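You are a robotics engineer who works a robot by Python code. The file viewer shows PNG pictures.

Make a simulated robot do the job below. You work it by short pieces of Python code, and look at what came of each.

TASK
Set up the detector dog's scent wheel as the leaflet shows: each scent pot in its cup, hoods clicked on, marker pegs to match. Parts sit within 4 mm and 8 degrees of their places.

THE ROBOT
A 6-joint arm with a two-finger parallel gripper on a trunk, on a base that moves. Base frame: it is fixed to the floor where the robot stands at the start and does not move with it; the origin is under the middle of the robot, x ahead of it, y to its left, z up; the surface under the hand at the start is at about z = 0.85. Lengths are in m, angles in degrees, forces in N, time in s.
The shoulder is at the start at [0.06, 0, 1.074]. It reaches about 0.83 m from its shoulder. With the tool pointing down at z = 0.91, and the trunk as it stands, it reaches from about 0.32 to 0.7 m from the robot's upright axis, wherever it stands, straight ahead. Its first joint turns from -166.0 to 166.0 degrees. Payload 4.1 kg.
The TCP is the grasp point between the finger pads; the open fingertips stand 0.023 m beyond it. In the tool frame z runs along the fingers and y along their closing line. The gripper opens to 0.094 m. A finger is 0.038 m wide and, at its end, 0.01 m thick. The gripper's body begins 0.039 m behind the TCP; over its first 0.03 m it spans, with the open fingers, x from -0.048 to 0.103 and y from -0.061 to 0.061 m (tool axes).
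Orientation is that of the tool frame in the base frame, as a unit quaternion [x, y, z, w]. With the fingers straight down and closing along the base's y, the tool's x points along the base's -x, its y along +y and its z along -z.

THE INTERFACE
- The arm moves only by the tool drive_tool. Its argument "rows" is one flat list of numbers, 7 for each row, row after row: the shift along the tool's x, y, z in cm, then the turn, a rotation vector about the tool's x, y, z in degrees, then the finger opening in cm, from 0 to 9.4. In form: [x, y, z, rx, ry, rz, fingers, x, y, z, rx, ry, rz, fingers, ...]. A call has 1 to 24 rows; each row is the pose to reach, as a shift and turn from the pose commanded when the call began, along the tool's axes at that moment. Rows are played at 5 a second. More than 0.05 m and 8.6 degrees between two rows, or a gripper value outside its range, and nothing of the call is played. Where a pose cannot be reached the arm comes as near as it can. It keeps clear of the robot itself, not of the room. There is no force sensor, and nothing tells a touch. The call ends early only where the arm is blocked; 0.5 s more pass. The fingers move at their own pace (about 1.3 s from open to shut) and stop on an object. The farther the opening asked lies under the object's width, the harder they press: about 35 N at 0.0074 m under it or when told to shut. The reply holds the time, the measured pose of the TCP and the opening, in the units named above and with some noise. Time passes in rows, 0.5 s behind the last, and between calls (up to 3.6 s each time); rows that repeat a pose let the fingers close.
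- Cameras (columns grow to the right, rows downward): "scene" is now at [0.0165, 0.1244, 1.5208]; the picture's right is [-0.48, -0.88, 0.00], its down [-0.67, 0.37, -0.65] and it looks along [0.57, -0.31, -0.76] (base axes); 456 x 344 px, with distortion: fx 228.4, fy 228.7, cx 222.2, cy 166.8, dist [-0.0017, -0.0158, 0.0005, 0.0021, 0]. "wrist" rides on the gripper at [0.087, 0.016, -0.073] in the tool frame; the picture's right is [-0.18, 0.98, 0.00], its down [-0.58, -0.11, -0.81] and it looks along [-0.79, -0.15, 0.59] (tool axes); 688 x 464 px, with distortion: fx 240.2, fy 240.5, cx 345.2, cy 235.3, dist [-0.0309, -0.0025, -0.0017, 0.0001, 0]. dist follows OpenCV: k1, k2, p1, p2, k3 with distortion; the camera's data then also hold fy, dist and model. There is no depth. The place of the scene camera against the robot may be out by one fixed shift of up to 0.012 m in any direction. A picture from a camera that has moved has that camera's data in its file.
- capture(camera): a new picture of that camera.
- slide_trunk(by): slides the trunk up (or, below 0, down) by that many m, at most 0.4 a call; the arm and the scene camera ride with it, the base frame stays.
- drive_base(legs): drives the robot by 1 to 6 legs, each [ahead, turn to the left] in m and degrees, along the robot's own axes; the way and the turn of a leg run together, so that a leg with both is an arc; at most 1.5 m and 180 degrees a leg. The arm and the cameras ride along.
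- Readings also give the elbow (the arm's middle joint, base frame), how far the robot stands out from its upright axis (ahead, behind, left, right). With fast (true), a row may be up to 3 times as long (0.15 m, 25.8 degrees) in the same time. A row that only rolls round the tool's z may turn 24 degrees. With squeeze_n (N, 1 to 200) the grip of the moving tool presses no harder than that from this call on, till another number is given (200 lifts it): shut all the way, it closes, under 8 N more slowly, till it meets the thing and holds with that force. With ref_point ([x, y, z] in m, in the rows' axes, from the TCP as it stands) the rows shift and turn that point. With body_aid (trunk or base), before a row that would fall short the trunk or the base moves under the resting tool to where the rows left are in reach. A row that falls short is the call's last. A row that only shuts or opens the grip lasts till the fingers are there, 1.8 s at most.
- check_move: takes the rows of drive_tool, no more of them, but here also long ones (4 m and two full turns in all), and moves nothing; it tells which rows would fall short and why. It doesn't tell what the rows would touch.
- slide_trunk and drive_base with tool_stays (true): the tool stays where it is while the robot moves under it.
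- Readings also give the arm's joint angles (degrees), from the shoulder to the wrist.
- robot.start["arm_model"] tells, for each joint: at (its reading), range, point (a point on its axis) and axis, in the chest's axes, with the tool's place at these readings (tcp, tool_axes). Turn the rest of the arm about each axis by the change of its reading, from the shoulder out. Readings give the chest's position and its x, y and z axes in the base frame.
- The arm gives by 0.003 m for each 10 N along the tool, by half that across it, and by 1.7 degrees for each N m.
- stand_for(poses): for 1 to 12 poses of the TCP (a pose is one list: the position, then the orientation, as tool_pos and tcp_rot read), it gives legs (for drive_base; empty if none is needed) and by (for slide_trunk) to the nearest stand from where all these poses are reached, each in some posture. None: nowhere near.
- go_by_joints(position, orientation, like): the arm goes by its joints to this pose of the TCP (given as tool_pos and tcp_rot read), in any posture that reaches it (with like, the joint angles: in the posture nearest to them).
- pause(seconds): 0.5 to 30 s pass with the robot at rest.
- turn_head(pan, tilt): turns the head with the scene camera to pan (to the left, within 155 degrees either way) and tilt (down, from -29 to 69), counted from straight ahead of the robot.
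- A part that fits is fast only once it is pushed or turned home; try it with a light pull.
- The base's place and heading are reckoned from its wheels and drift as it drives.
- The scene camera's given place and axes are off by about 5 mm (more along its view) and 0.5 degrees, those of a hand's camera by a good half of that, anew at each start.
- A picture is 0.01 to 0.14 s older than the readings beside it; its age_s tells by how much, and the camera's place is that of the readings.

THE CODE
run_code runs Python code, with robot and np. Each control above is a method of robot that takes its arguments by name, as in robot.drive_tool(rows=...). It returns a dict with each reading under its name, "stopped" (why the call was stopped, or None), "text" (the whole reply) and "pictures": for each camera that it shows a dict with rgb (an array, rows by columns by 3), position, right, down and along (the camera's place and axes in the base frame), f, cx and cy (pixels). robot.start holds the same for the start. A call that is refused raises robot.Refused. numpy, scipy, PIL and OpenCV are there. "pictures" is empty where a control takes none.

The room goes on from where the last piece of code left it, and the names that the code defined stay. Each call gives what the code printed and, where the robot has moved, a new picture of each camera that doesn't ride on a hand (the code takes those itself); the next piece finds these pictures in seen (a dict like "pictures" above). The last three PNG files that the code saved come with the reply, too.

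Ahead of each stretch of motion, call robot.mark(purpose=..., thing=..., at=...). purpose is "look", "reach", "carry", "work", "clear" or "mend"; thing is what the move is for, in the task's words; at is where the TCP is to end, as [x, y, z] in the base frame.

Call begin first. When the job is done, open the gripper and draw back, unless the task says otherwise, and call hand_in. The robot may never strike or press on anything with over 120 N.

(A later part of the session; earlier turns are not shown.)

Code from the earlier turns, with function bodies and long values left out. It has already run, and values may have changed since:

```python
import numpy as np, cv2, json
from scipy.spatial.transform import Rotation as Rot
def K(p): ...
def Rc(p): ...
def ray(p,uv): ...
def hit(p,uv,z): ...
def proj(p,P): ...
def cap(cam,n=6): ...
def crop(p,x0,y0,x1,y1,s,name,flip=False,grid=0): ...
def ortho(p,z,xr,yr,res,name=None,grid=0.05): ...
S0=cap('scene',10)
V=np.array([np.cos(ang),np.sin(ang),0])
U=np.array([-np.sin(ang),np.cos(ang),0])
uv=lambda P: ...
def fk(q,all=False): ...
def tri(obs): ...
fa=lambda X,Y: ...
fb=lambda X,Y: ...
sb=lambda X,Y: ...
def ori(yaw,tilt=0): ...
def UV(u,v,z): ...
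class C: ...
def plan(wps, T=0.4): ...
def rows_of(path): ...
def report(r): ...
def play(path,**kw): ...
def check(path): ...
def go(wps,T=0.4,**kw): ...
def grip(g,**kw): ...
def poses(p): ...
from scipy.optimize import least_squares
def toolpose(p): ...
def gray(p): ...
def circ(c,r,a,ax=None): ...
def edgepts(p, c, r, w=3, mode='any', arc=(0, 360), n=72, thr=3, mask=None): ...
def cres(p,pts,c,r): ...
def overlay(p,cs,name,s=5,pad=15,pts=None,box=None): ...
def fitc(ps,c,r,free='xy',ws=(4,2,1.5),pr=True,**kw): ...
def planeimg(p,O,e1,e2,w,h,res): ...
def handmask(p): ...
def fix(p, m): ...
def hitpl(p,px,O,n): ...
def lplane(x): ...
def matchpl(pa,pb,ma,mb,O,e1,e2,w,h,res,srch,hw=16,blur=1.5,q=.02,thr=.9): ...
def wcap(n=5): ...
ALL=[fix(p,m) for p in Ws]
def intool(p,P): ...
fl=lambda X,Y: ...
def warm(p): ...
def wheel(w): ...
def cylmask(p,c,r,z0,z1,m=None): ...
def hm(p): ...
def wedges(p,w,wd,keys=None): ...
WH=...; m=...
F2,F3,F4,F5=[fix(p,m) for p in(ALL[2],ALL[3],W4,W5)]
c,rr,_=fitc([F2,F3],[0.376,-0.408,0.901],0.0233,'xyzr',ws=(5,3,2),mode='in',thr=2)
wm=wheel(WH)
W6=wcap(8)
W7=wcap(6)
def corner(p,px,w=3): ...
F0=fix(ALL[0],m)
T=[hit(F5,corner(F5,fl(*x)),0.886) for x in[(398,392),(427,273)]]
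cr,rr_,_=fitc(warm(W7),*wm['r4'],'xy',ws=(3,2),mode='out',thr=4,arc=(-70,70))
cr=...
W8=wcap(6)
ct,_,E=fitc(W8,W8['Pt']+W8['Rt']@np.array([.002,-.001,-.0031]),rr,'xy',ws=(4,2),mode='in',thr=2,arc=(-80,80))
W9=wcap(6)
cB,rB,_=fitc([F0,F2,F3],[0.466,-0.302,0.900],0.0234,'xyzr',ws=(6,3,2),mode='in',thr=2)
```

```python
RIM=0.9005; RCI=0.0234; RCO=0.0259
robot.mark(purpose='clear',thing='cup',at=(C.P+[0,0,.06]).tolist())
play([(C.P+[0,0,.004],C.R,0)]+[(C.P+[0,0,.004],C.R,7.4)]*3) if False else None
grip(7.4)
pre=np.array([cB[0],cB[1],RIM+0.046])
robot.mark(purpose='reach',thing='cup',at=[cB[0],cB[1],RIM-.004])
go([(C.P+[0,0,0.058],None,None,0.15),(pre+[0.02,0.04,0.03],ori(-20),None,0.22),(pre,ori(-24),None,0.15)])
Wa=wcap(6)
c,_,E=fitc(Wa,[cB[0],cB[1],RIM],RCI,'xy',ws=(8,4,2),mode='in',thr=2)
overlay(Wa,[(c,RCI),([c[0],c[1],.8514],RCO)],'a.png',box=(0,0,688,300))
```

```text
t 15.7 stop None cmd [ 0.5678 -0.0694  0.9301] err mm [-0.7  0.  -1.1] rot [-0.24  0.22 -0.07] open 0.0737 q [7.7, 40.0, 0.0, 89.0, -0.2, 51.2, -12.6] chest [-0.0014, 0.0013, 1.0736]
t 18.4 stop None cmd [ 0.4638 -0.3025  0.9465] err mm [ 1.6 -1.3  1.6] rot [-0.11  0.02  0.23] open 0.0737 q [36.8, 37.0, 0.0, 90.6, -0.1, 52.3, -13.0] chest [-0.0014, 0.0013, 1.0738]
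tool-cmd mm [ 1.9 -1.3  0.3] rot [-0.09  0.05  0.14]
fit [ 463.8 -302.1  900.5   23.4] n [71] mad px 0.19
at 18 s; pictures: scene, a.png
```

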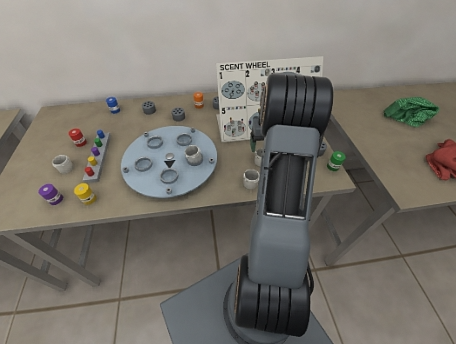

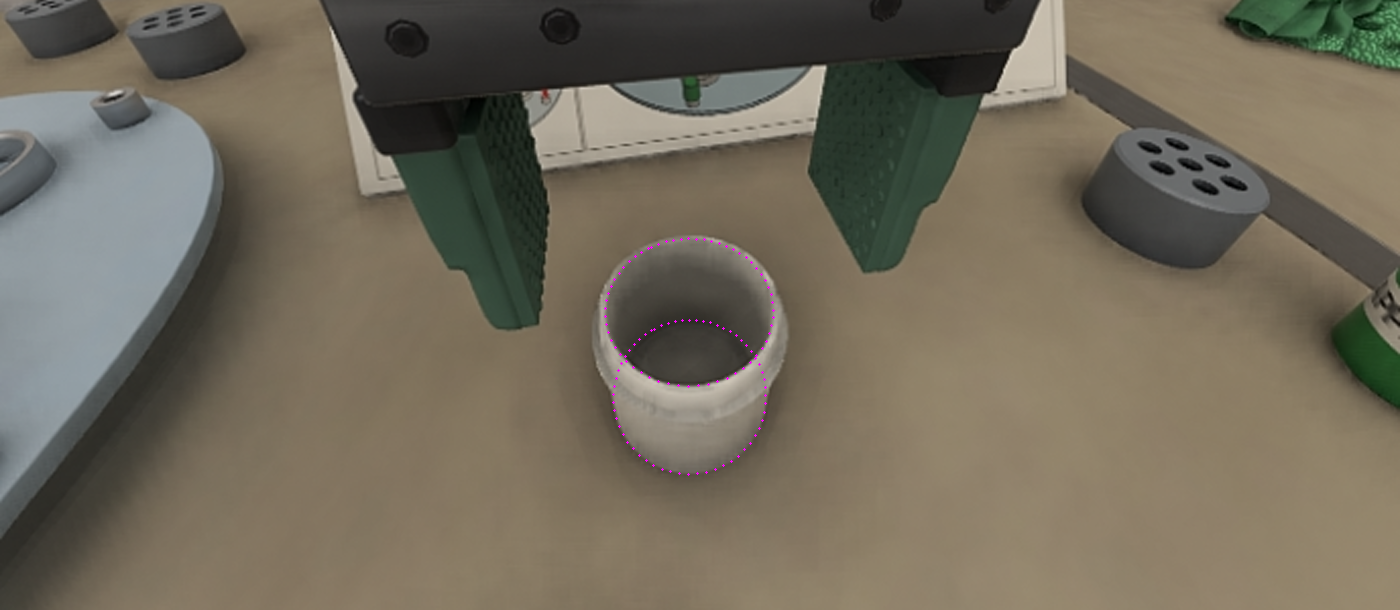

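```python
TZ=0.8514
def bias(p): return p['Pt']-p['P']
def hold_cup():
    p=wcap(4); c0=p['Pt'].copy(); c0[2]=TZ
    cb,_,E=fitc(p,c0,RCO,'xy',ws=(8,4,2),mode='any',thr=2,arc=(-60,60)); h=intool(p,cb); print('held',(h*1000).round(1)); return h
def regwheel(p,w,mask,keys=None,ws=(5,3,2),free=(0,1,2),prior=None):
    p['mask']=mask; w=w.copy(); free=list(free)
    for wd in ws:
        E=wedges(p,w,wd,keys)
        def f(v):
            y=w.copy(); y[free]+=v; wm=wheel(y)
            return np.concatenate([cres(p,e,*wm[k]) for k,e in E.items()]+[v*0.02])
        s=least_squares(f,np.zeros(len(free))+1e-3,loss='cauchy',f_scale=max(.3,wd/6)); w[free]+=s.x
    print('wheel',w[:3].round(2),{k:len(e) for k,e in E.items()},np.median(abs(s.fun)).round(2)); return w
FILLED={4:0.937}
def scenemask(p,held=None):
    mk=hm(p)
    for k,top in FILLED.items(): mk=cylmask(p,wheel(WH)['r%d'%k][0],.029,0.899,top+.002,mk)
    if held is not None: mk=cylmask(p,held[0],held[1],held[0][2]-.002,p['Pt'][2]+.012,mk)
    return mk
def above_ring(k,h):
    p=wcap(6)
    cb,_,E=fitc(p,p['Pt']+p['Rt']@h,RCO,'xy',ws=(3,2),mode='any',thr=2,arc=(-60,60))
    mk=scenemask(p,(cb,.027)); w=regwheel(p,WH,mk); rc=wheel(w)['r%d'%k]
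    cr,_,E=fitc(warm(p),*rc,'xy',ws=(3,2),mode='out',thr=4,mask=mk)
    print('cup-ring(model)',((cb-rc[0])*1000).round(1),'cup-ring(own)',((cb-cr)*1000).round(1))
    overlay(p,[(cb,RCO)]+list(wheel(w).values()),'a.png',box=(100,0,600,280))
    return p,cb,cr,w
tgt=np.array([c[0],c[1],RIM-0.004])-bias(Wa)*[.6,.6,0]
go([(tgt,None,None,0.09)]); grip(0,squeeze_n=20)
h=hold_cup()
Rp=ori(20); rc=wheel(WH)['r1'][0]; pre=rc+[0,0,0.010]-Rp@h+[0,0,.002]
path=plan([(np.r_[C.P[:2]+[0,.005],0.99],None,None,0.16),(np.array([0.53,-0.13,1.012]),ori(-5),None,0.22),(pre+[-0.012,-0.04,0.05],ori(17),None,0.22),(pre+[0,0,0.025],Rp,None,0.15),(pre,Rp,None,0.08)])
print(len(path),check(path))
robot.mark(purpose='carry',thing='cup',at=(pre-[0,0,.024]).tolist())
play(path)
Wb,cb,cr,w=above_ring(1,h)
```

```text
t 19.7 stop None cmd [ 0.4627 -0.3013  0.8965] err mm [ 0.4 -0.8 -1.7] rot [-0.09  0.14  0.23] open 0.0737 q [36.8, 42.1, 0.0, 92.0, -0.2, 45.8, -12.9] chest [0.0, -0.0008, 1.0743]
t 21.9 stop None cmd [ 0.4627 -0.3013  0.8965] err mm [ 0.3 -0.8 -1.8] rot [-0.14 -0.09 -0.24] open 0.0521 q [36.8, 42.1, 0.0, 92.0, -0.2, 45.7, -12.5] chest [-0.0001, -0.0007, 1.0743]
tool-cmd mm [-0.6 -1.2 -2.4] rot [-0.09  0.06 -0.26]
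fit [ 461.6 -303.1  851.4   25.9] n [24] mad px 0.06
held [ 0.1 -0.7 42.7]
18 every row is in reach
t 25.8 stop None cmd [0.6328 0.1049 0.9538] err mm [ 1.1 -0.5 -0.5] rot [ 0.09  0.13 -0.19] open 0.0518 q [-10.4, 50.5, 0.0, 65.4, 0.1, 64.2, -9.5] chest [0.0001, -0.0006, 1.0743]
tool-cmd mm [ 1.6  0.9 -1.8] rot [ 0.13  0.23 -0.15]
fit [634.4 105.1 909.4  25.9] n [24] mad px 0.1
wheel [629.32   6.29 159.18] {'r1': 23, 'r2': 13, 'r3': 43, 's3': 9, 'r4': 5, 'disc': 36} 0.6
fit [634.2 104.6 899.1  30.6] n [34] mad px 0.1
cup-ring(model) [ 0.3  0.4 10.2] cup-ring(own) [ 0.2  0.5 10.2]
at 26 s; pictures: scene, a.png
```

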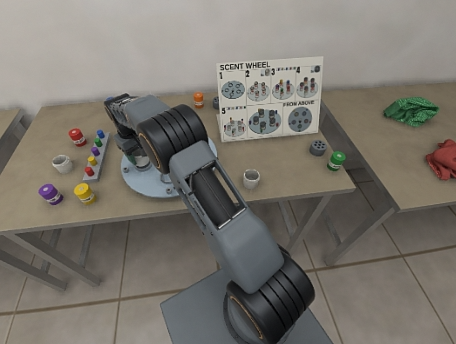

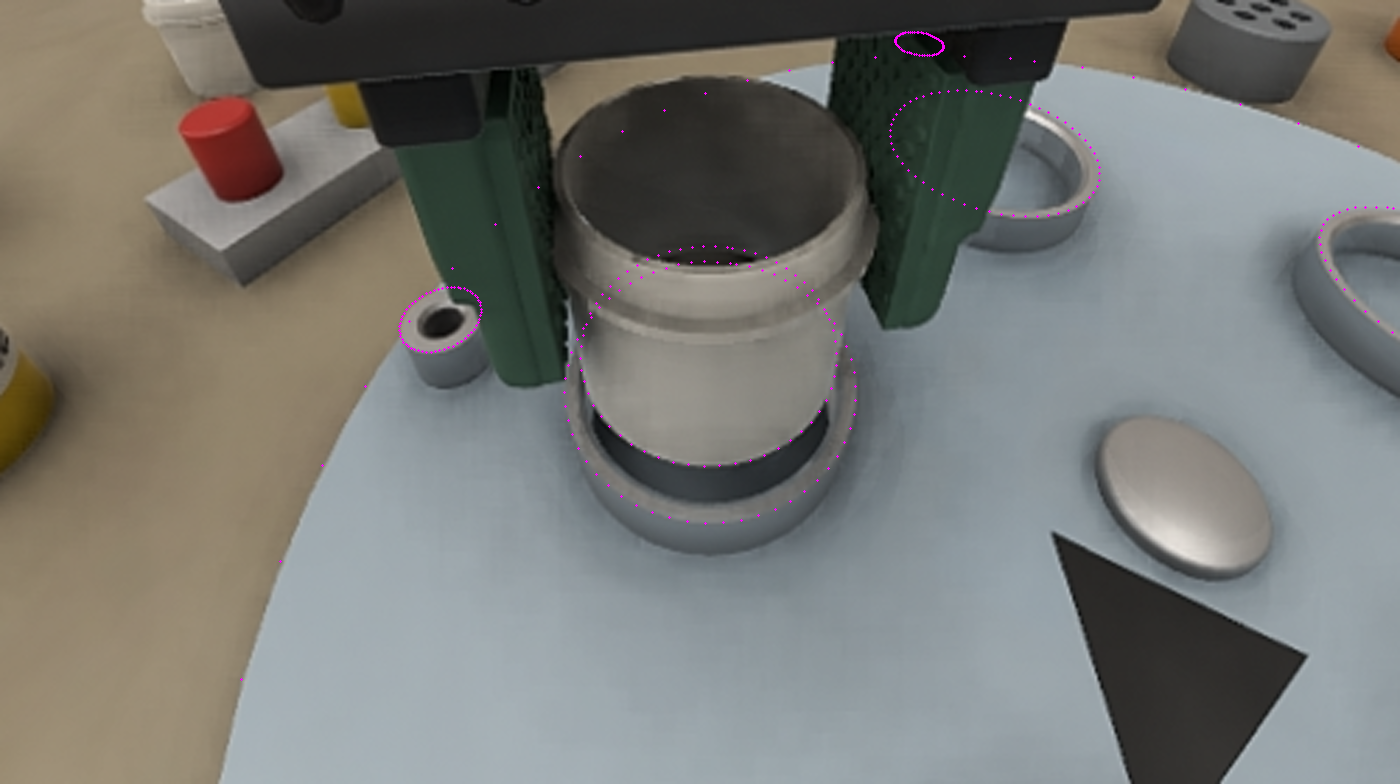

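```python
def seat_cup(p,cb,cr,h):
    d=cr-cb; d[2]=0
    go([(C.P+d+[0,0,-(cb[2]-0.9025)],None,None,0.04),(C.P+d+[0,0,-(cb[2]-0.8868)],None,None,0.035)])
    q=wcap(4); z=(q['Pt']+q['Rt']@h)[2]; print('foot z',round(z,4))
    ct,_,E=fitc(q,q['Pt']+q['Rt']@h+[0,0,RIM-TZ],RCI,'xy',ws=(4,2),mode='in',thr=2,arc=(-80,80)); print('rim in tool',(intool(q,ct)*1000).round(1))
    crop(q,200,60,520,280,3,'b.png',flip=True)
    return z
z=seat_cup(Wb,cb,cr,h)
assert z<0.8895
FILLED[1]=0.937
cA,_,_=fitc(fix(ALL[0],m),[0.400,-0.208,RIM],RCI,'xy',ws=(6,3,2),mode='in',thr=2,mask=ALL[0]['mask'])
robot.mark(purpose='clear',thing='cup',at=(C.P+[0,0,.06]).tolist())
grip(7.4)
pre=np.array([cA[0],cA[1],RIM+0.046])
robot.mark(purpose='reach',thing='cup',at=[cA[0],cA[1],RIM-.004])
go([(C.P+[0,0,0.062],None,None,0.15),(pre+[0.03,0.04,0.04],ori(-14),None,0.22),(pre,ori(-20),None,0.15)])
Wa=wcap(6)
c,_,E=fitc(Wa,[cA[0],cA[1],RIM],RCI,'xy',ws=(8,4,2),mode='in',thr=2)
overlay(Wa,[(c,RCI),([c[0],c[1],.8514],RCO)],'a.png',box=(0,0,688,300))
```

```text
t 27.2 stop None cmd [0.6326 0.1044 0.9313] err mm [1.  0.2 0.4] rot [ 0.    0.   -0.19] open 0.0518 q [-10.3, 52.1, 0.0, 66.4, 0.1, 61.5, -9.5] chest [-0.0003, -0.0006, 1.0744]
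tool-cmd mm [ 0.9 -0.3 -1. ] rot [-0.01  0.07 -0.25]
foot z 0.8876
fit [632.9 103.1 936.7  23.4] n [26] mad px 0.28
rim in tool [ 0.9 -0.7 -6.4]
fit [ 397.  -208.5  900.5   23.4] n [20] mad px 0.07
t 28.2 stop None cmd [0.6326 0.1044 0.9313] err mm [-0.4  0.7 -1.6] rot [ 0.    0.   -0.19] open 0.0741 q [-10.3, 52.1, 0.0, 66.5, 0.0, 61.3, -9.5] chest [-0.0001, -0.0006, 1.0743]
t 31.5 stop None cmd [ 0.397  -0.2085  0.9465] err mm [-0.6 -0.2  0. ] rot [0.   0.   0.08] open 0.0741 q [31.8, 21.1, 0.0, 117.5, 0.0, 41.5, -11.9] chest [-0.0002, -0.0006, 1.0743]
tool-cmd mm [-0.1  0.   0. ] rot [0.16 0.11 0.11]
fit [ 397.2 -207.9  900.5   23.4] n [69] mad px 0.2
at 31 s; pictures: scene, b.png, a.png
```

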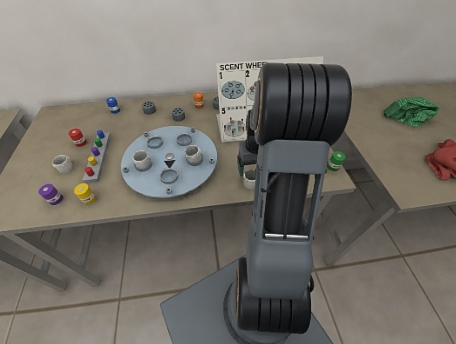

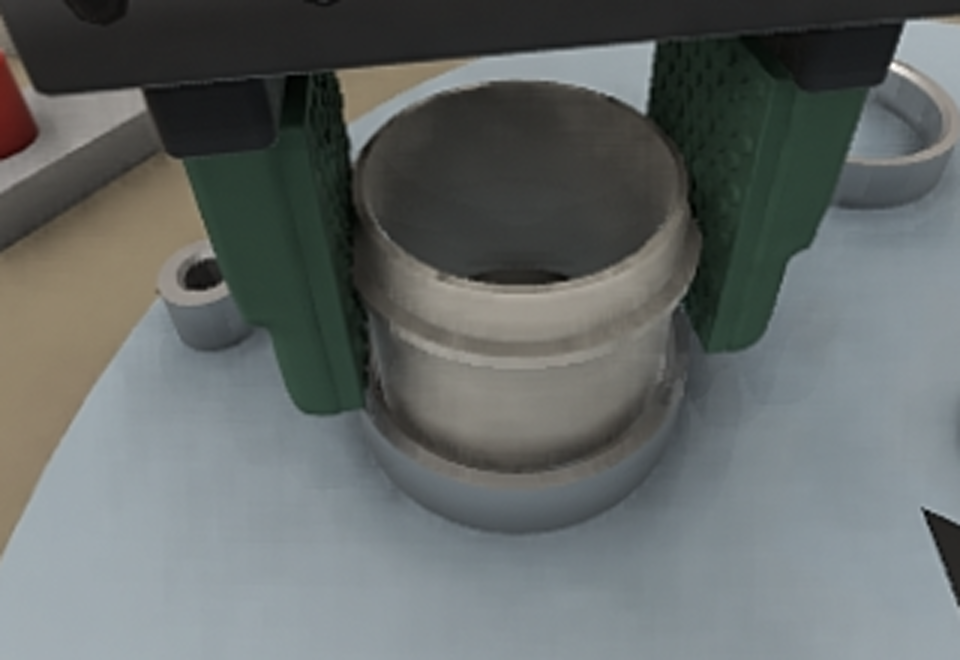

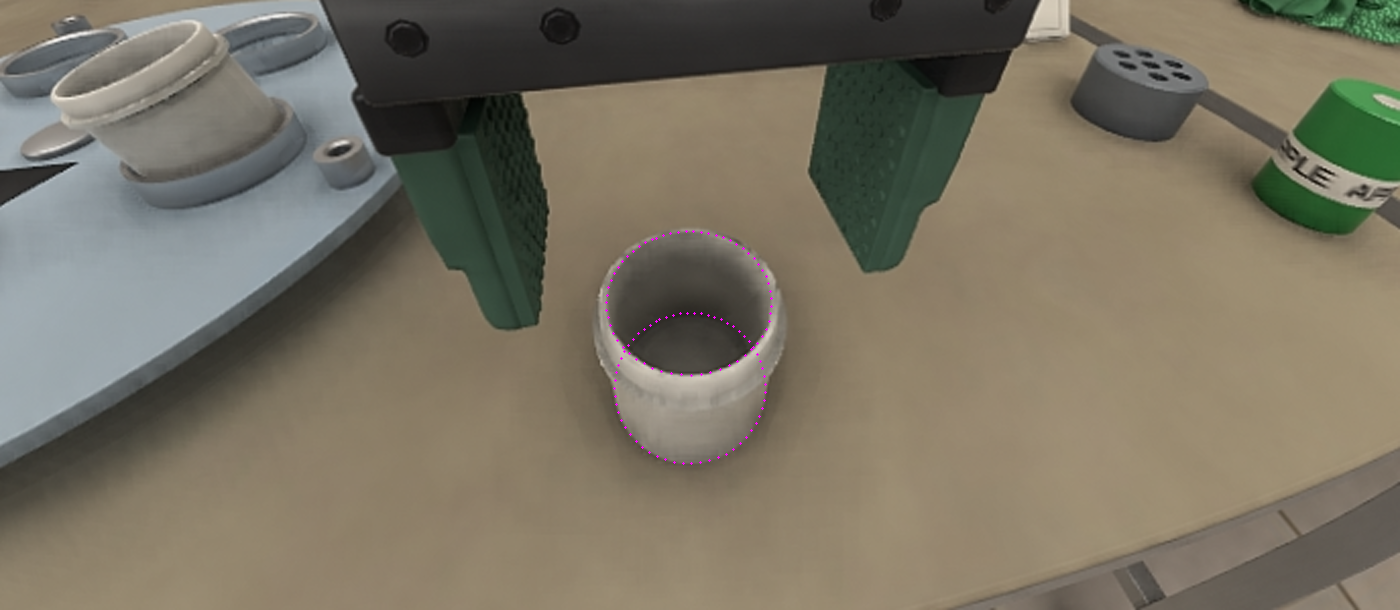

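```python
tgt=np.array([c[0],c[1],RIM-0.004])-bias(Wa)*[.6,.6,0]
go([(tgt,None,None,0.09)]); grip(0,squeeze_n=20)
h=hold_cup()
Rp=ori(6); rc=wheel(WH)['r0'][0]; pre=rc+[0,0,0.010]-Rp@h+[0,0,.0015]
path=plan([(np.r_[C.P[:2]+[0,.005],0.98],None,None,0.16),(pre+[-0.03,-0.03,0.04],ori(3),None,0.22),(pre+[0,0,0.022],Rp,None,0.15),(pre,Rp,None,0.08)])
robot.mark(purpose='carry',thing='cup',at=(pre-[0,0,.024]).tolist())
play(path)
Wc,cb,cr,w=above_ring(0,h)
```

```text
t 32.9 stop None cmd [ 0.3973 -0.2079  0.8965] err mm [ 0.3 -2.4 -0.2] rot [-0.11  0.02  0.19] open 0.0741 q [31.8, 28.0, 0.0, 118.0, -0.1, 33.9, -11.8] chest [-0.0001, -0.0007, 1.0743]
t 34.5 stop None cmd [ 0.3973 -0.2079  0.8965] err mm [ 0.8 -1.7 -0.7] rot [-0.11  0.02  0.19] open 0.0564 q [31.8, 27.9, 0.0, 118.1, -0.1, 34.0, -11.8] chest [-0.0001, -0.0007, 1.0743]
tool-cmd mm [-0.7 -2.2 -0.4] rot [-0.01  0.12  0.12]
fit [ 396.  -210.8  851.4   25.9] n [24] mad px 0.08
held [ 0.3 -0.8 44.7]
t 37.7 stop None cmd [0.5361 0.0418 0.9553] err mm [-0.3 -0.9 -1.6] rot [-0.01  0.23 -0.16] open 0.0563 q [-5.0, 32.0, 0.0, 97.8, 0.0, 50.5, -0.8] chest [-0.0001, -0.0006, 1.0743]
tool-cmd mm [ 0.  -1.2 -1.9] rot [ 0.05  0.37 -0.35]
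fit [535.7  39.8 908.8  25.9] n [24] mad px 0.1
wheel [628.49   4.32 158.91] {'r0': 22, 's0': 16, 's4': 16, 'disc': 45} 0.39
fit [536.5  40.  899.1  30.6] n [33] mad px 0.11
cup-ring(model) [-0.9  0.1  9.6] cup-ring(own) [-0.8 -0.1  9.6]
at 38 s; pictures: scene, a.png
```

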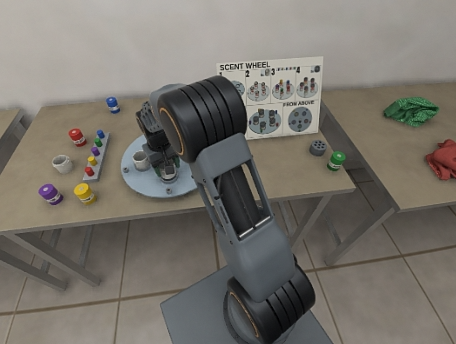

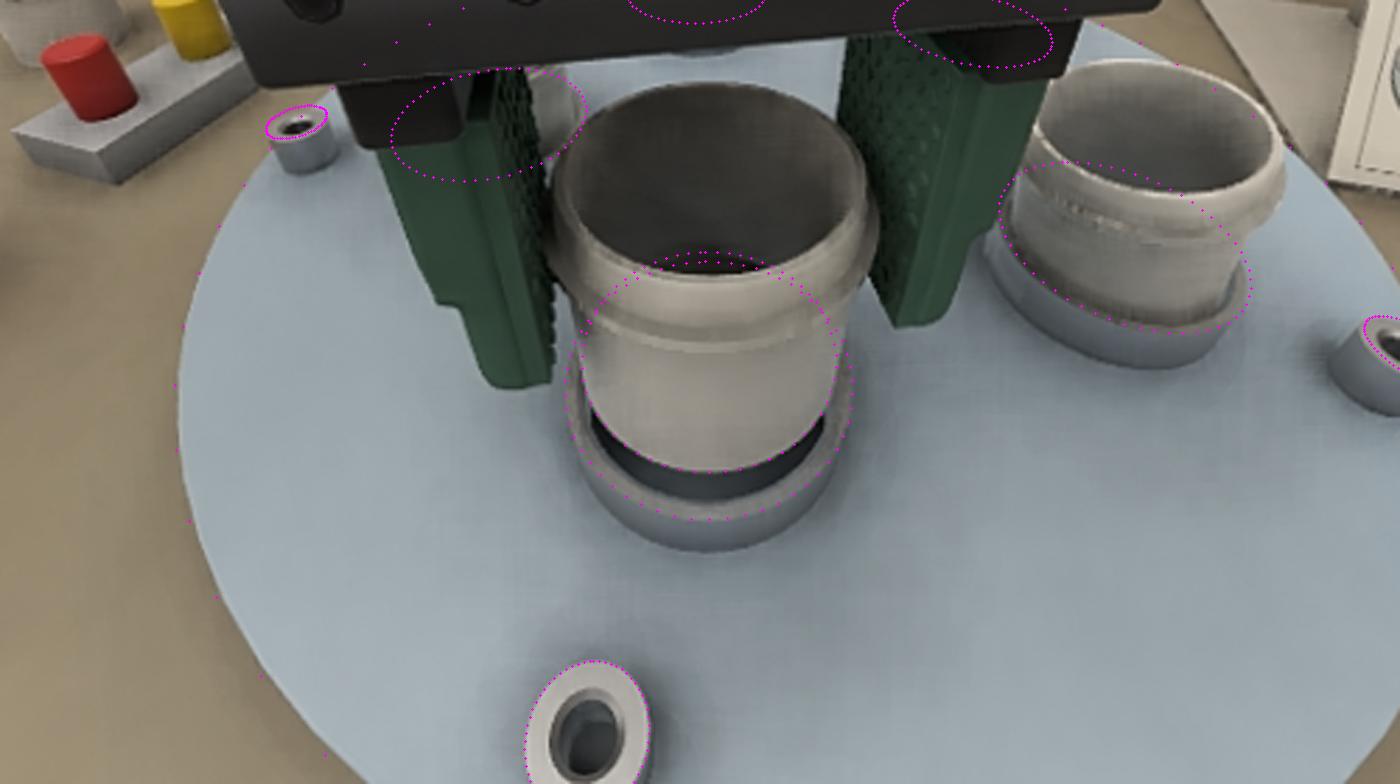

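```python
z=seat_cup(Wc,cb,cr,h)
assert z<0.8895
FILLED[0]=0.937
robot.mark(purpose='clear',thing='cup',at=(C.P+[0,0,.15]).tolist())
grip(7.4)
go([(C.P+[0,0,0.15],None,None,0.2)])
Wd=wcap(8); Sd=cap('scene',8)
crop(Wd,0,0,688,464,2,'a.png',flip=True)
robot.mark(purpose='look',thing='room between trunk and table',at=C.P.tolist())
r=robot.turn_head(pan=-80,tilt=69); print(r['text'])
S1=cap('scene',8); print(S1['position'])
crop(S1,0,0,456,344,3,'c.png',grid=40)
```

```text
t 39.4 stop None cmd [0.5369 0.042  0.9333] err mm [-0.2 -0.3  1.1] rot [-0.01  0.23 -0.16] open 0.0563 q [-5.0, 34.3, 0.0, 98.2, 0.0, 47.8, -0.8] chest [-0.0001, -0.0006, 1.0743]
tool-cmd mm [ 0.3 -0.9 -1. ] rot [-0.05  0.32 -0.35]
foot z 0.8877
fit [536.6  40.2 936.8  23.4] n [29] mad px 0.27
rim in tool [ 0.7 -0.8 -4.4]
t 40.1 stop None cmd [0.5369 0.042  0.9333] err mm [ 0.1 -0.3  1. ] rot [-0.01  0.23 -0.16] open 0.0743 q [-5.0, 34.3, 0.0, 98.1, 0.0, 47.8, -0.8] chest [-0.0001, -0.0006, 1.0743]
t 41.8 stop None cmd [0.5369 0.042  1.0833] err mm [-1.4 -1.6  1.5] rot [-0.01  0.23 -0.16] open 0.0743 q [-4.9, 22.2, 0.0, 89.0, 0.0, 69.0, -0.9] chest [-0.0001, -0.0007, 1.0743]
tool-cmd mm [-1.2 -2.  -0.6] rot [ 0.07  0.31 -0.35]
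t: 43.4
tool_pos: [0.5356, 0.0407, 1.0844]
tcp_rot: [-0.051, 0.999, 0.0, -0.002]
opening: 0.0743
joint angles: [-4.9, 22.3, 0.0, 89.0, 0.0, 68.9, -0.9]
elbow: [0.2093, 0.0147, 1.3461]
trunk travel left (down, up): [-0.504, 0.086]
robot x, y, heading: [-0.001, 0.0017, -0.1]
stands out: [0.586, 0.255, 0.268, 0.268]
chest position: [-0.0001, -0.0006, 1.0743]
chest axes: [[1.0, 0.0, 0.0], [0.0, 1.0, -0.0001], [0.0, 0.0001, 1.0]]
head pan, tilt: [-80.0, 68.8]
[-0.0494  0.1059  1.4958]
at 43 s; pictures: scene, b.png, a.png, c.png
```

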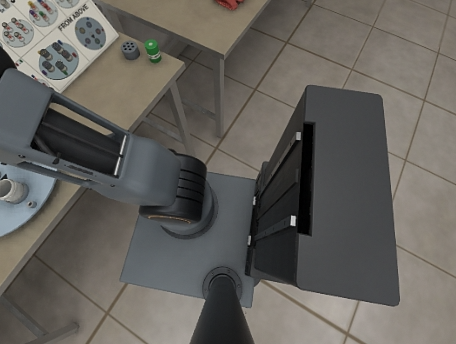

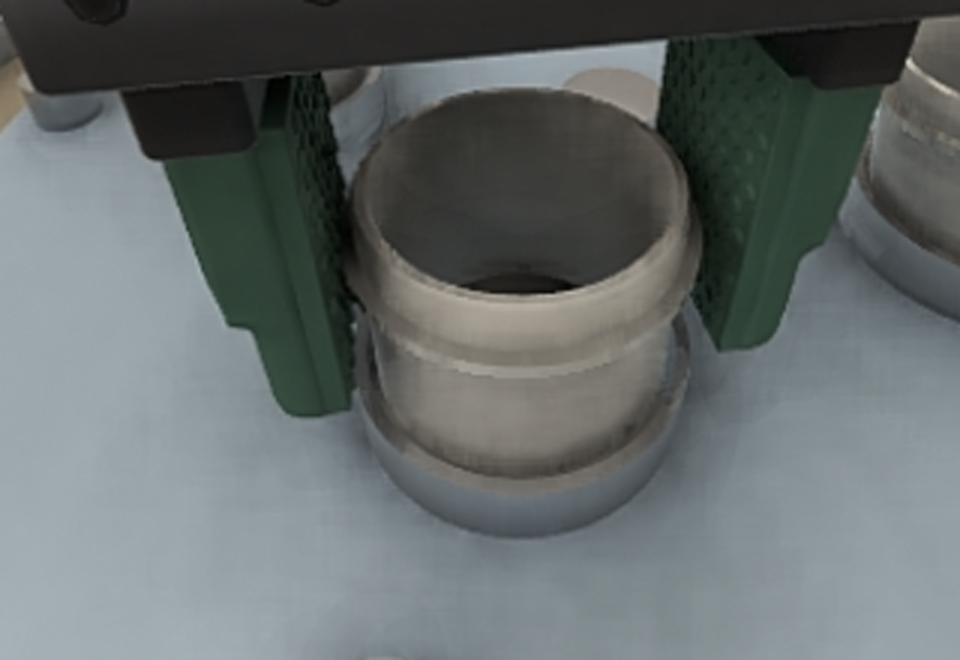

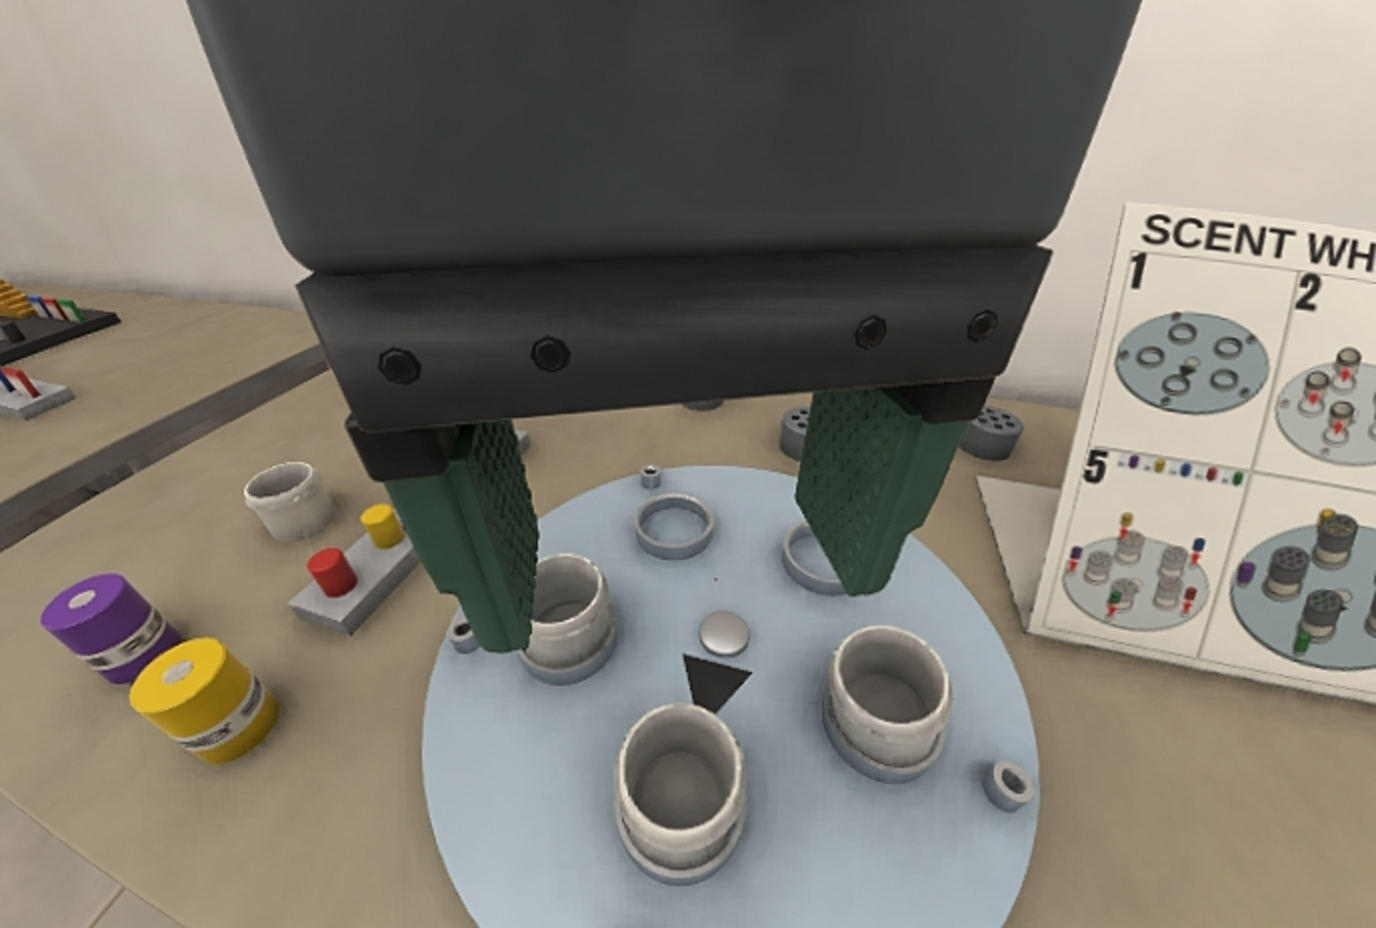

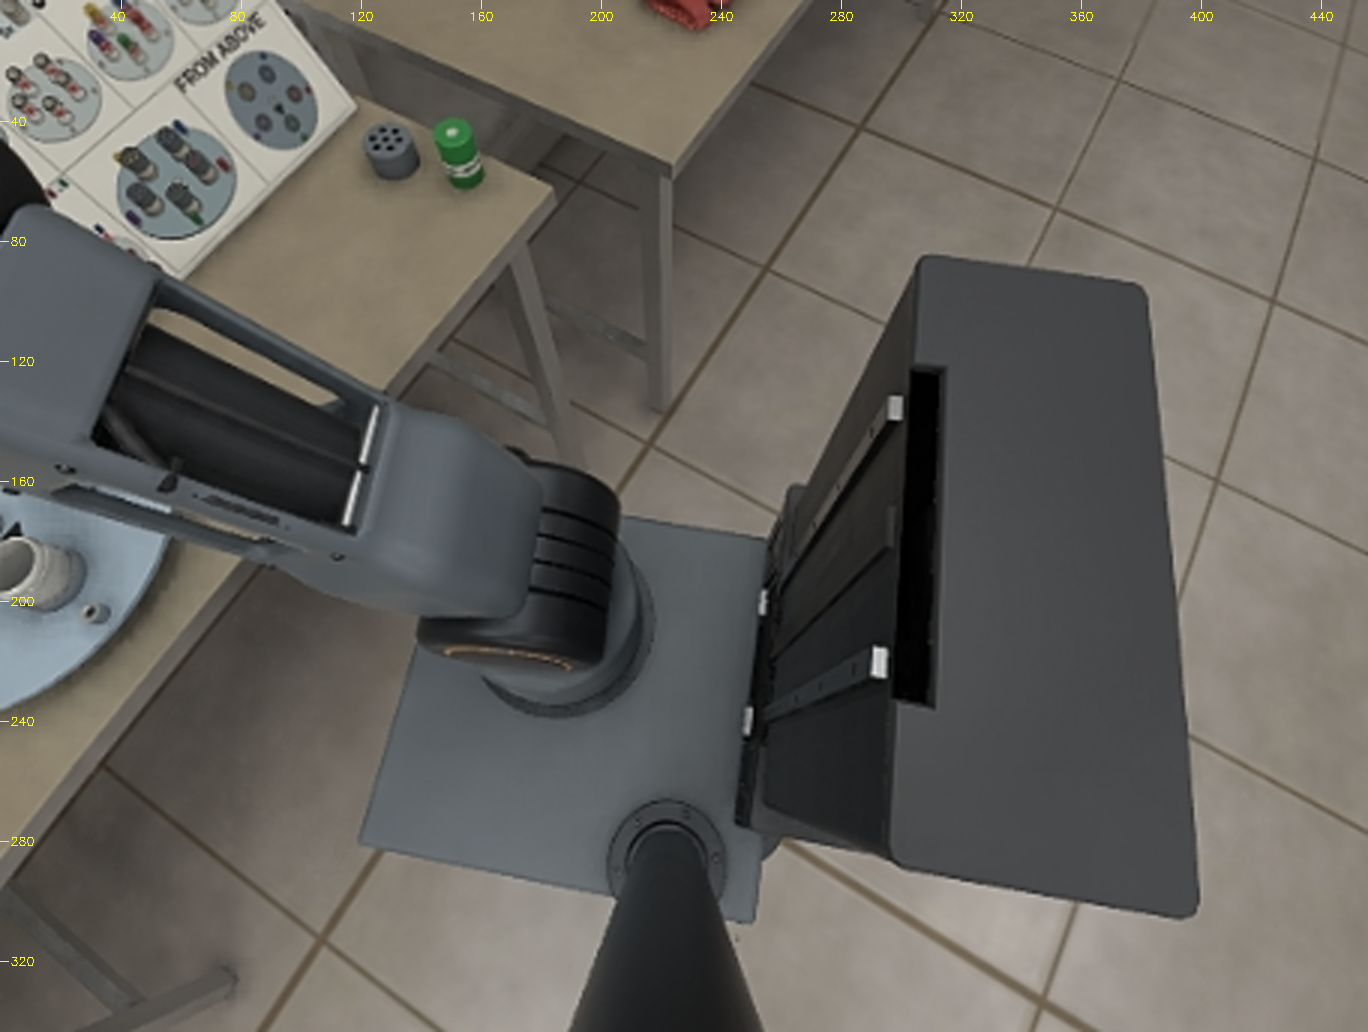

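```python
P,e=tri([(S0,[160.3,304]),(S1,[119.3,280.8])]); print('front-left',P,e); zp=P[2]
for z in (0.88,0.90,0.914):
    print(z,hit(S1,[[119.3,280.8],[251,307],[254,179],[207,172],[138,217],[217,208],[185,238.5]],z).round(3).tolist())
    print(z,hit(S0,[[160.3,304],[313,314],[332,343]],z).round(3).tolist())
for z in (1.2,1.25,1.3): print(z,hit(S1,[[306,85],[382,95],[399,305],[297,287]],z).round(3).tolist())
print('legs',uv(hit(S0,[97,284],0)),uv(hit(S1,[77,324],0)),uv(hit(S1,[220,137],0)))
print('table edge',[uv(x) for x in hit(S1,[[184,63],[128,128],[0,284]],0.85)])
print('leaflet foot',uv(hit(Wd,[688-977/2,464-477/2],0.853)),uv(hit(Wd,[688-1028/2,464-632/2],0.853)))
print('leaflet top-left',[uv(tri([(S0,[216.3,63]),(Wd,[688-1126/2-.5,464-203/2-.5])])[0])])
for n,a,b in [('hood3',[216.6,99],[688-992/2,464-418/2])]: print(uv(tri([(S0,a),(Wd,b)])[0]), uv(hit(Wd,b,0.885)))
for n,px in [('hood1',sb(644,122)),('hood2',sb(790,156)),('orange',sb(891,70)),('blue',sb(455,98))]: print(n,uv(hit(S0,px,0.885 if 'h'==n[0] else 0.912)))
crop(S1,200,140,320,320,7,'a.png',grid=20)
crop(Wd,100,180,260,300,8,'b.png',flip=True)
```

```text
front-left [0.16964941 0.20002666 0.92643928] [array([ 0.5, -0.5]), array([-0.1,  0.7])]
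0.88 [[0.188, 0.206, 0.88], [-0.135, 0.205, 0.88], [-0.103, -0.109, 0.88], [0.032, -0.107, 0.88], [0.189, 0.05, 0.88], [-0.015, -0.01, 0.88], [0.052, 0.082, 0.88]]
0.88 [[0.181, 0.207, 0.88], [-0.013, -0.105, 0.88], [-0.077, -0.104, 0.88]]
0.9 [[0.18, 0.203, 0.9], [-0.132, 0.201, 0.9], [-0.101, -0.102, 0.9], [0.03, -0.1, 0.9], [0.181, 0.052, 0.9], [-0.016, -0.006, 0.9], [0.049, 0.083, 0.9]]
0.9 [[0.176, 0.205, 0.9], [-0.013, -0.098, 0.9], [-0.074, -0.097, 0.9]]
0.914 [[0.175, 0.201, 0.914], [-0.13, 0.199, 0.914], [-0.1, -0.097, 0.914], [0.028, -0.095, 0.914], [0.176, 0.054, 0.914], [-0.017, -0.004, 0.914], [0.047, 0.083, 0.914]]
0.914 [[0.173, 0.203, 0.914], [-0.012, -0.093, 0.914], [-0.072, -0.092, 0.914]]
1.2 [[-0.138, -0.17, 1.2], [-0.258, -0.172, 1.2], [-0.256, 0.124, 1.2], [-0.14, 0.124, 1.2]]
1.25 [[-0.123, -0.124, 1.25], [-0.223, -0.125, 1.25], [-0.221, 0.121, 1.25], [-0.125, 0.121, 1.25]]
1.3 [[-0.108, -0.077, 1.3], [-0.188, -0.078, 1.3], [-0.186, 0.118, 1.3], [-0.109, 0.118, 1.3]]
legs [0.834 0.427 0.   ] [0.812 0.434 0.   ] [-0.614  0.348  0.   ]
table edge [array([-0.416,  0.376,  0.85 ]), array([-0.094,  0.378,  0.85 ]), array([0.442, 0.376, 0.85 ])]
leaflet foot [0.017 0.853 0.853] [0.016 0.666 0.853]
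leaflet top-left [array([0.022, 0.813, 1.117])]
[0.016 0.89  0.91 ] [-0.001  0.924  0.885]
hood1 [0.342 0.945 0.885]
hood2 [0.204 0.87  0.885]
orange [0.102 0.957 0.912]
blue [0.512 0.969 0.912]
at 43 s; pictures: a.png, b.png
```

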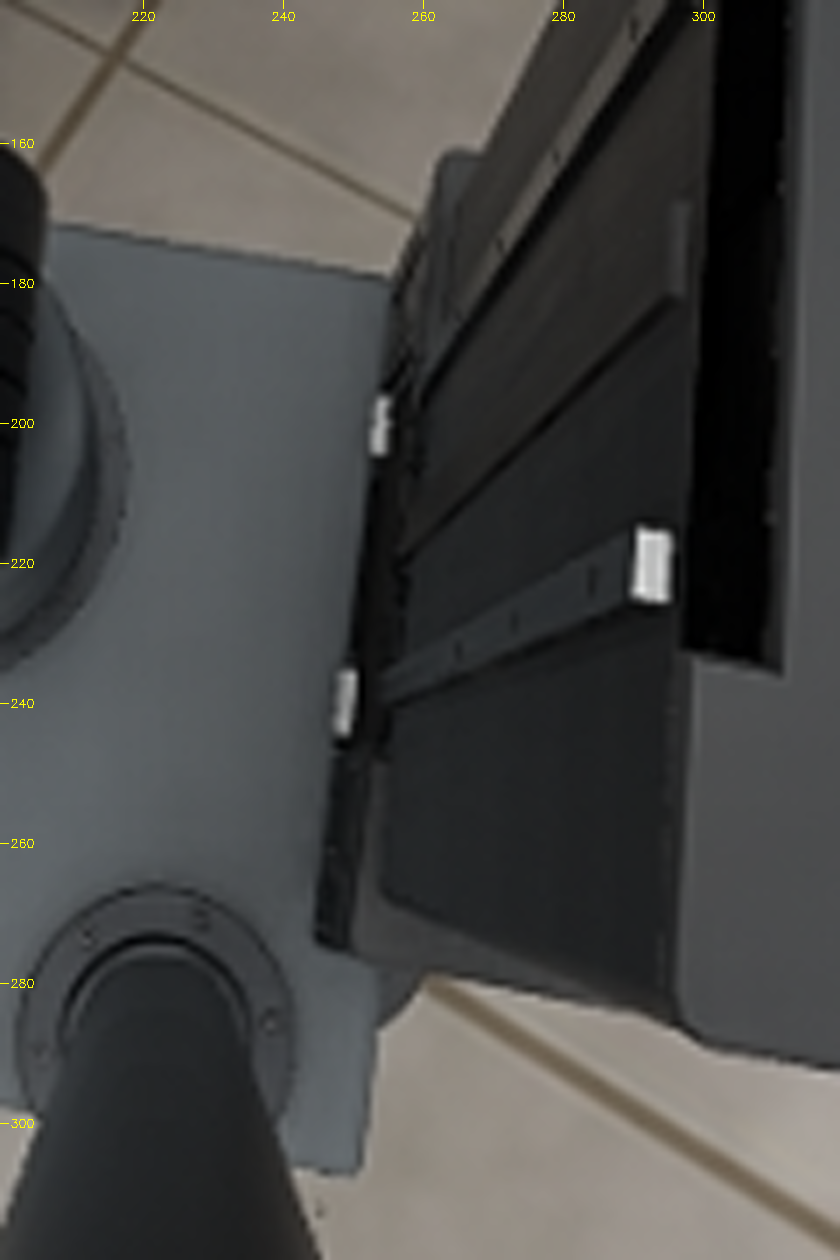

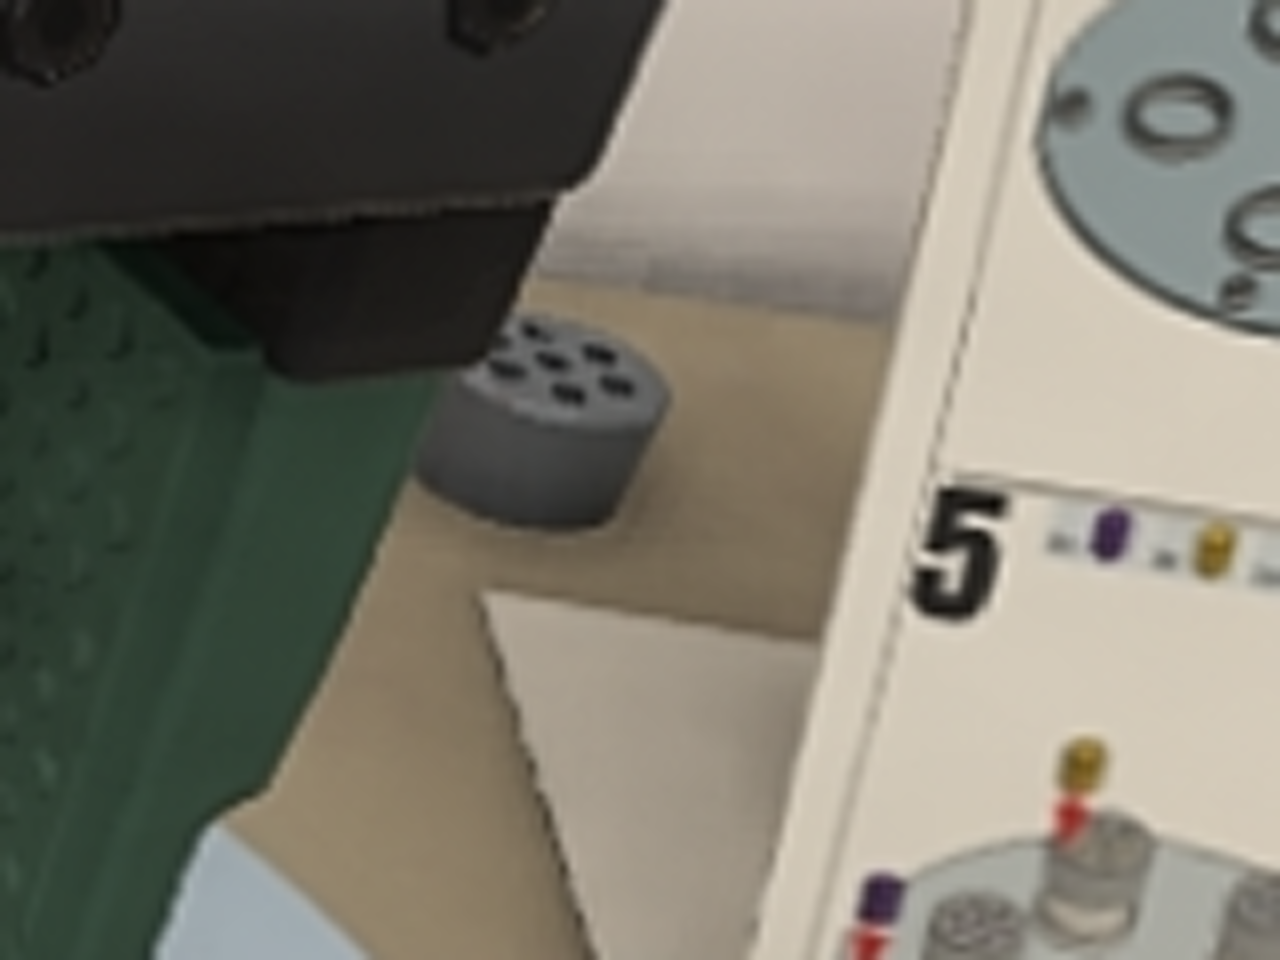

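```python
WH0=WH.copy(); WH0[:3]=[628.5,5.3,159.05]
U0=U.copy(); V0=V.copy()
class TF: R=np.eye(3); t=np.zeros(3)
def setframe(w):
    global U,V
    TF.R=Rot.from_euler('z',w[2]-WH0[2],degrees=True).as_matrix(); TF.t=np.r_[w[:2],0]/1000-TF.R@np.r_[WH0[:2],0]/1000
    U=TF.R@U0; V=TF.R@V0; TF.yaw=-20.7+w[2]-WH0[2]
def UV(u,v,z): return u*U+v*V+np.array([0,0,z])+TF.t
def uv(P): P=np.array(P)-TF.t; return np.round([np.dot(P,U),np.dot(P,V),P[2]],4)
setframe(WH0)
def resync(r,p0):
    p=cap('wrist',1); Pt,Rt=toolpose(p)
    dR=Rt@p0['Rt'].T; yaw=np.arctan2(dR[1,0],dR[0,0]); Rz=Rot.from_euler('z',yaw).as_matrix()
    C.P=Pt-Rz@(p0['Pt']-C.P); C.R=Rz@C.R; C.last=r
    x,y,hd=r['robot x, y, heading']
    print('t',r['t'],r['stopped'],'robot uv',uv([x,y,0])[:2],'heading',round(hd-TF.yaw,1),'tcp',uv(C.P),'chest',r['chest position'])
def here():
    p=cap('wrist',1); p['Pt'],p['Rt']=toolpose(p); return p
def drive(legs,**kw):
    p0=here(); r=robot.drive_base(legs=legs,**kw); resync(r,p0); return r
def trunk(by,**kw):
    p0=here(); r=robot.slide_trunk(by=by,**kw); resync(r,p0); return r
robot.mark(purpose='reach',thing='cup behind the leaflet',at=UV(0.07,0.70,1.165).tolist())
trunk(0.08)
r=drive([[0.168,-20.6]]); print(r['text'])
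robot.turn_head(pan=-5,tilt=45)
We=wcap(6); Se=cap('scene',6)
crop(We,0,0,688,464,2,'a.png',flip=True); crop(Se,0,0,456,344,3,'b.png')
```

```text
t 44.9 None robot uv [ 0.0012 -0.0015] heading 20.6 tcp [0.2294 0.4885 1.1622] chest [-0.0002, -0.0006, 1.1515]
t 46.8 None robot uv [0.0282 0.1653] heading 0.6 tcp [0.0786 0.6995 1.1629] chest [0.1633, -0.0291, 1.1527]
t: 46.8
tool_pos: [0.6809, -0.1735, 1.1627]
tcp_rot: [0.124, 0.992, -0.001, -0.001]
opening: 0.0743
joint angles: [-5.0, 22.1, 0.0, 89.1, -0.1, 68.8, -0.8]
elbow: [0.3661, -0.089, 1.4272]
trunk travel left (down, up): [-0.582, 0.008]
robot x, y, heading: [0.1646, -0.032, -20.1]
stands out: [0.585, 0.261, 0.268, 0.268]
chest position: [0.1633, -0.0291, 1.1527]
chest axes: [[0.9397, -0.3421, 0.0003], [0.3421, 0.9397, -0.0002], [-0.0002, 0.0002, 1.0]]
head pan, tilt: [-80.0, 68.8]
tool-cmd mm [-1.4 -1.4 -1. ] rot [ 0.03  0.13 -0.35]
at 49 s; pictures: scene, a.png, b.png
```

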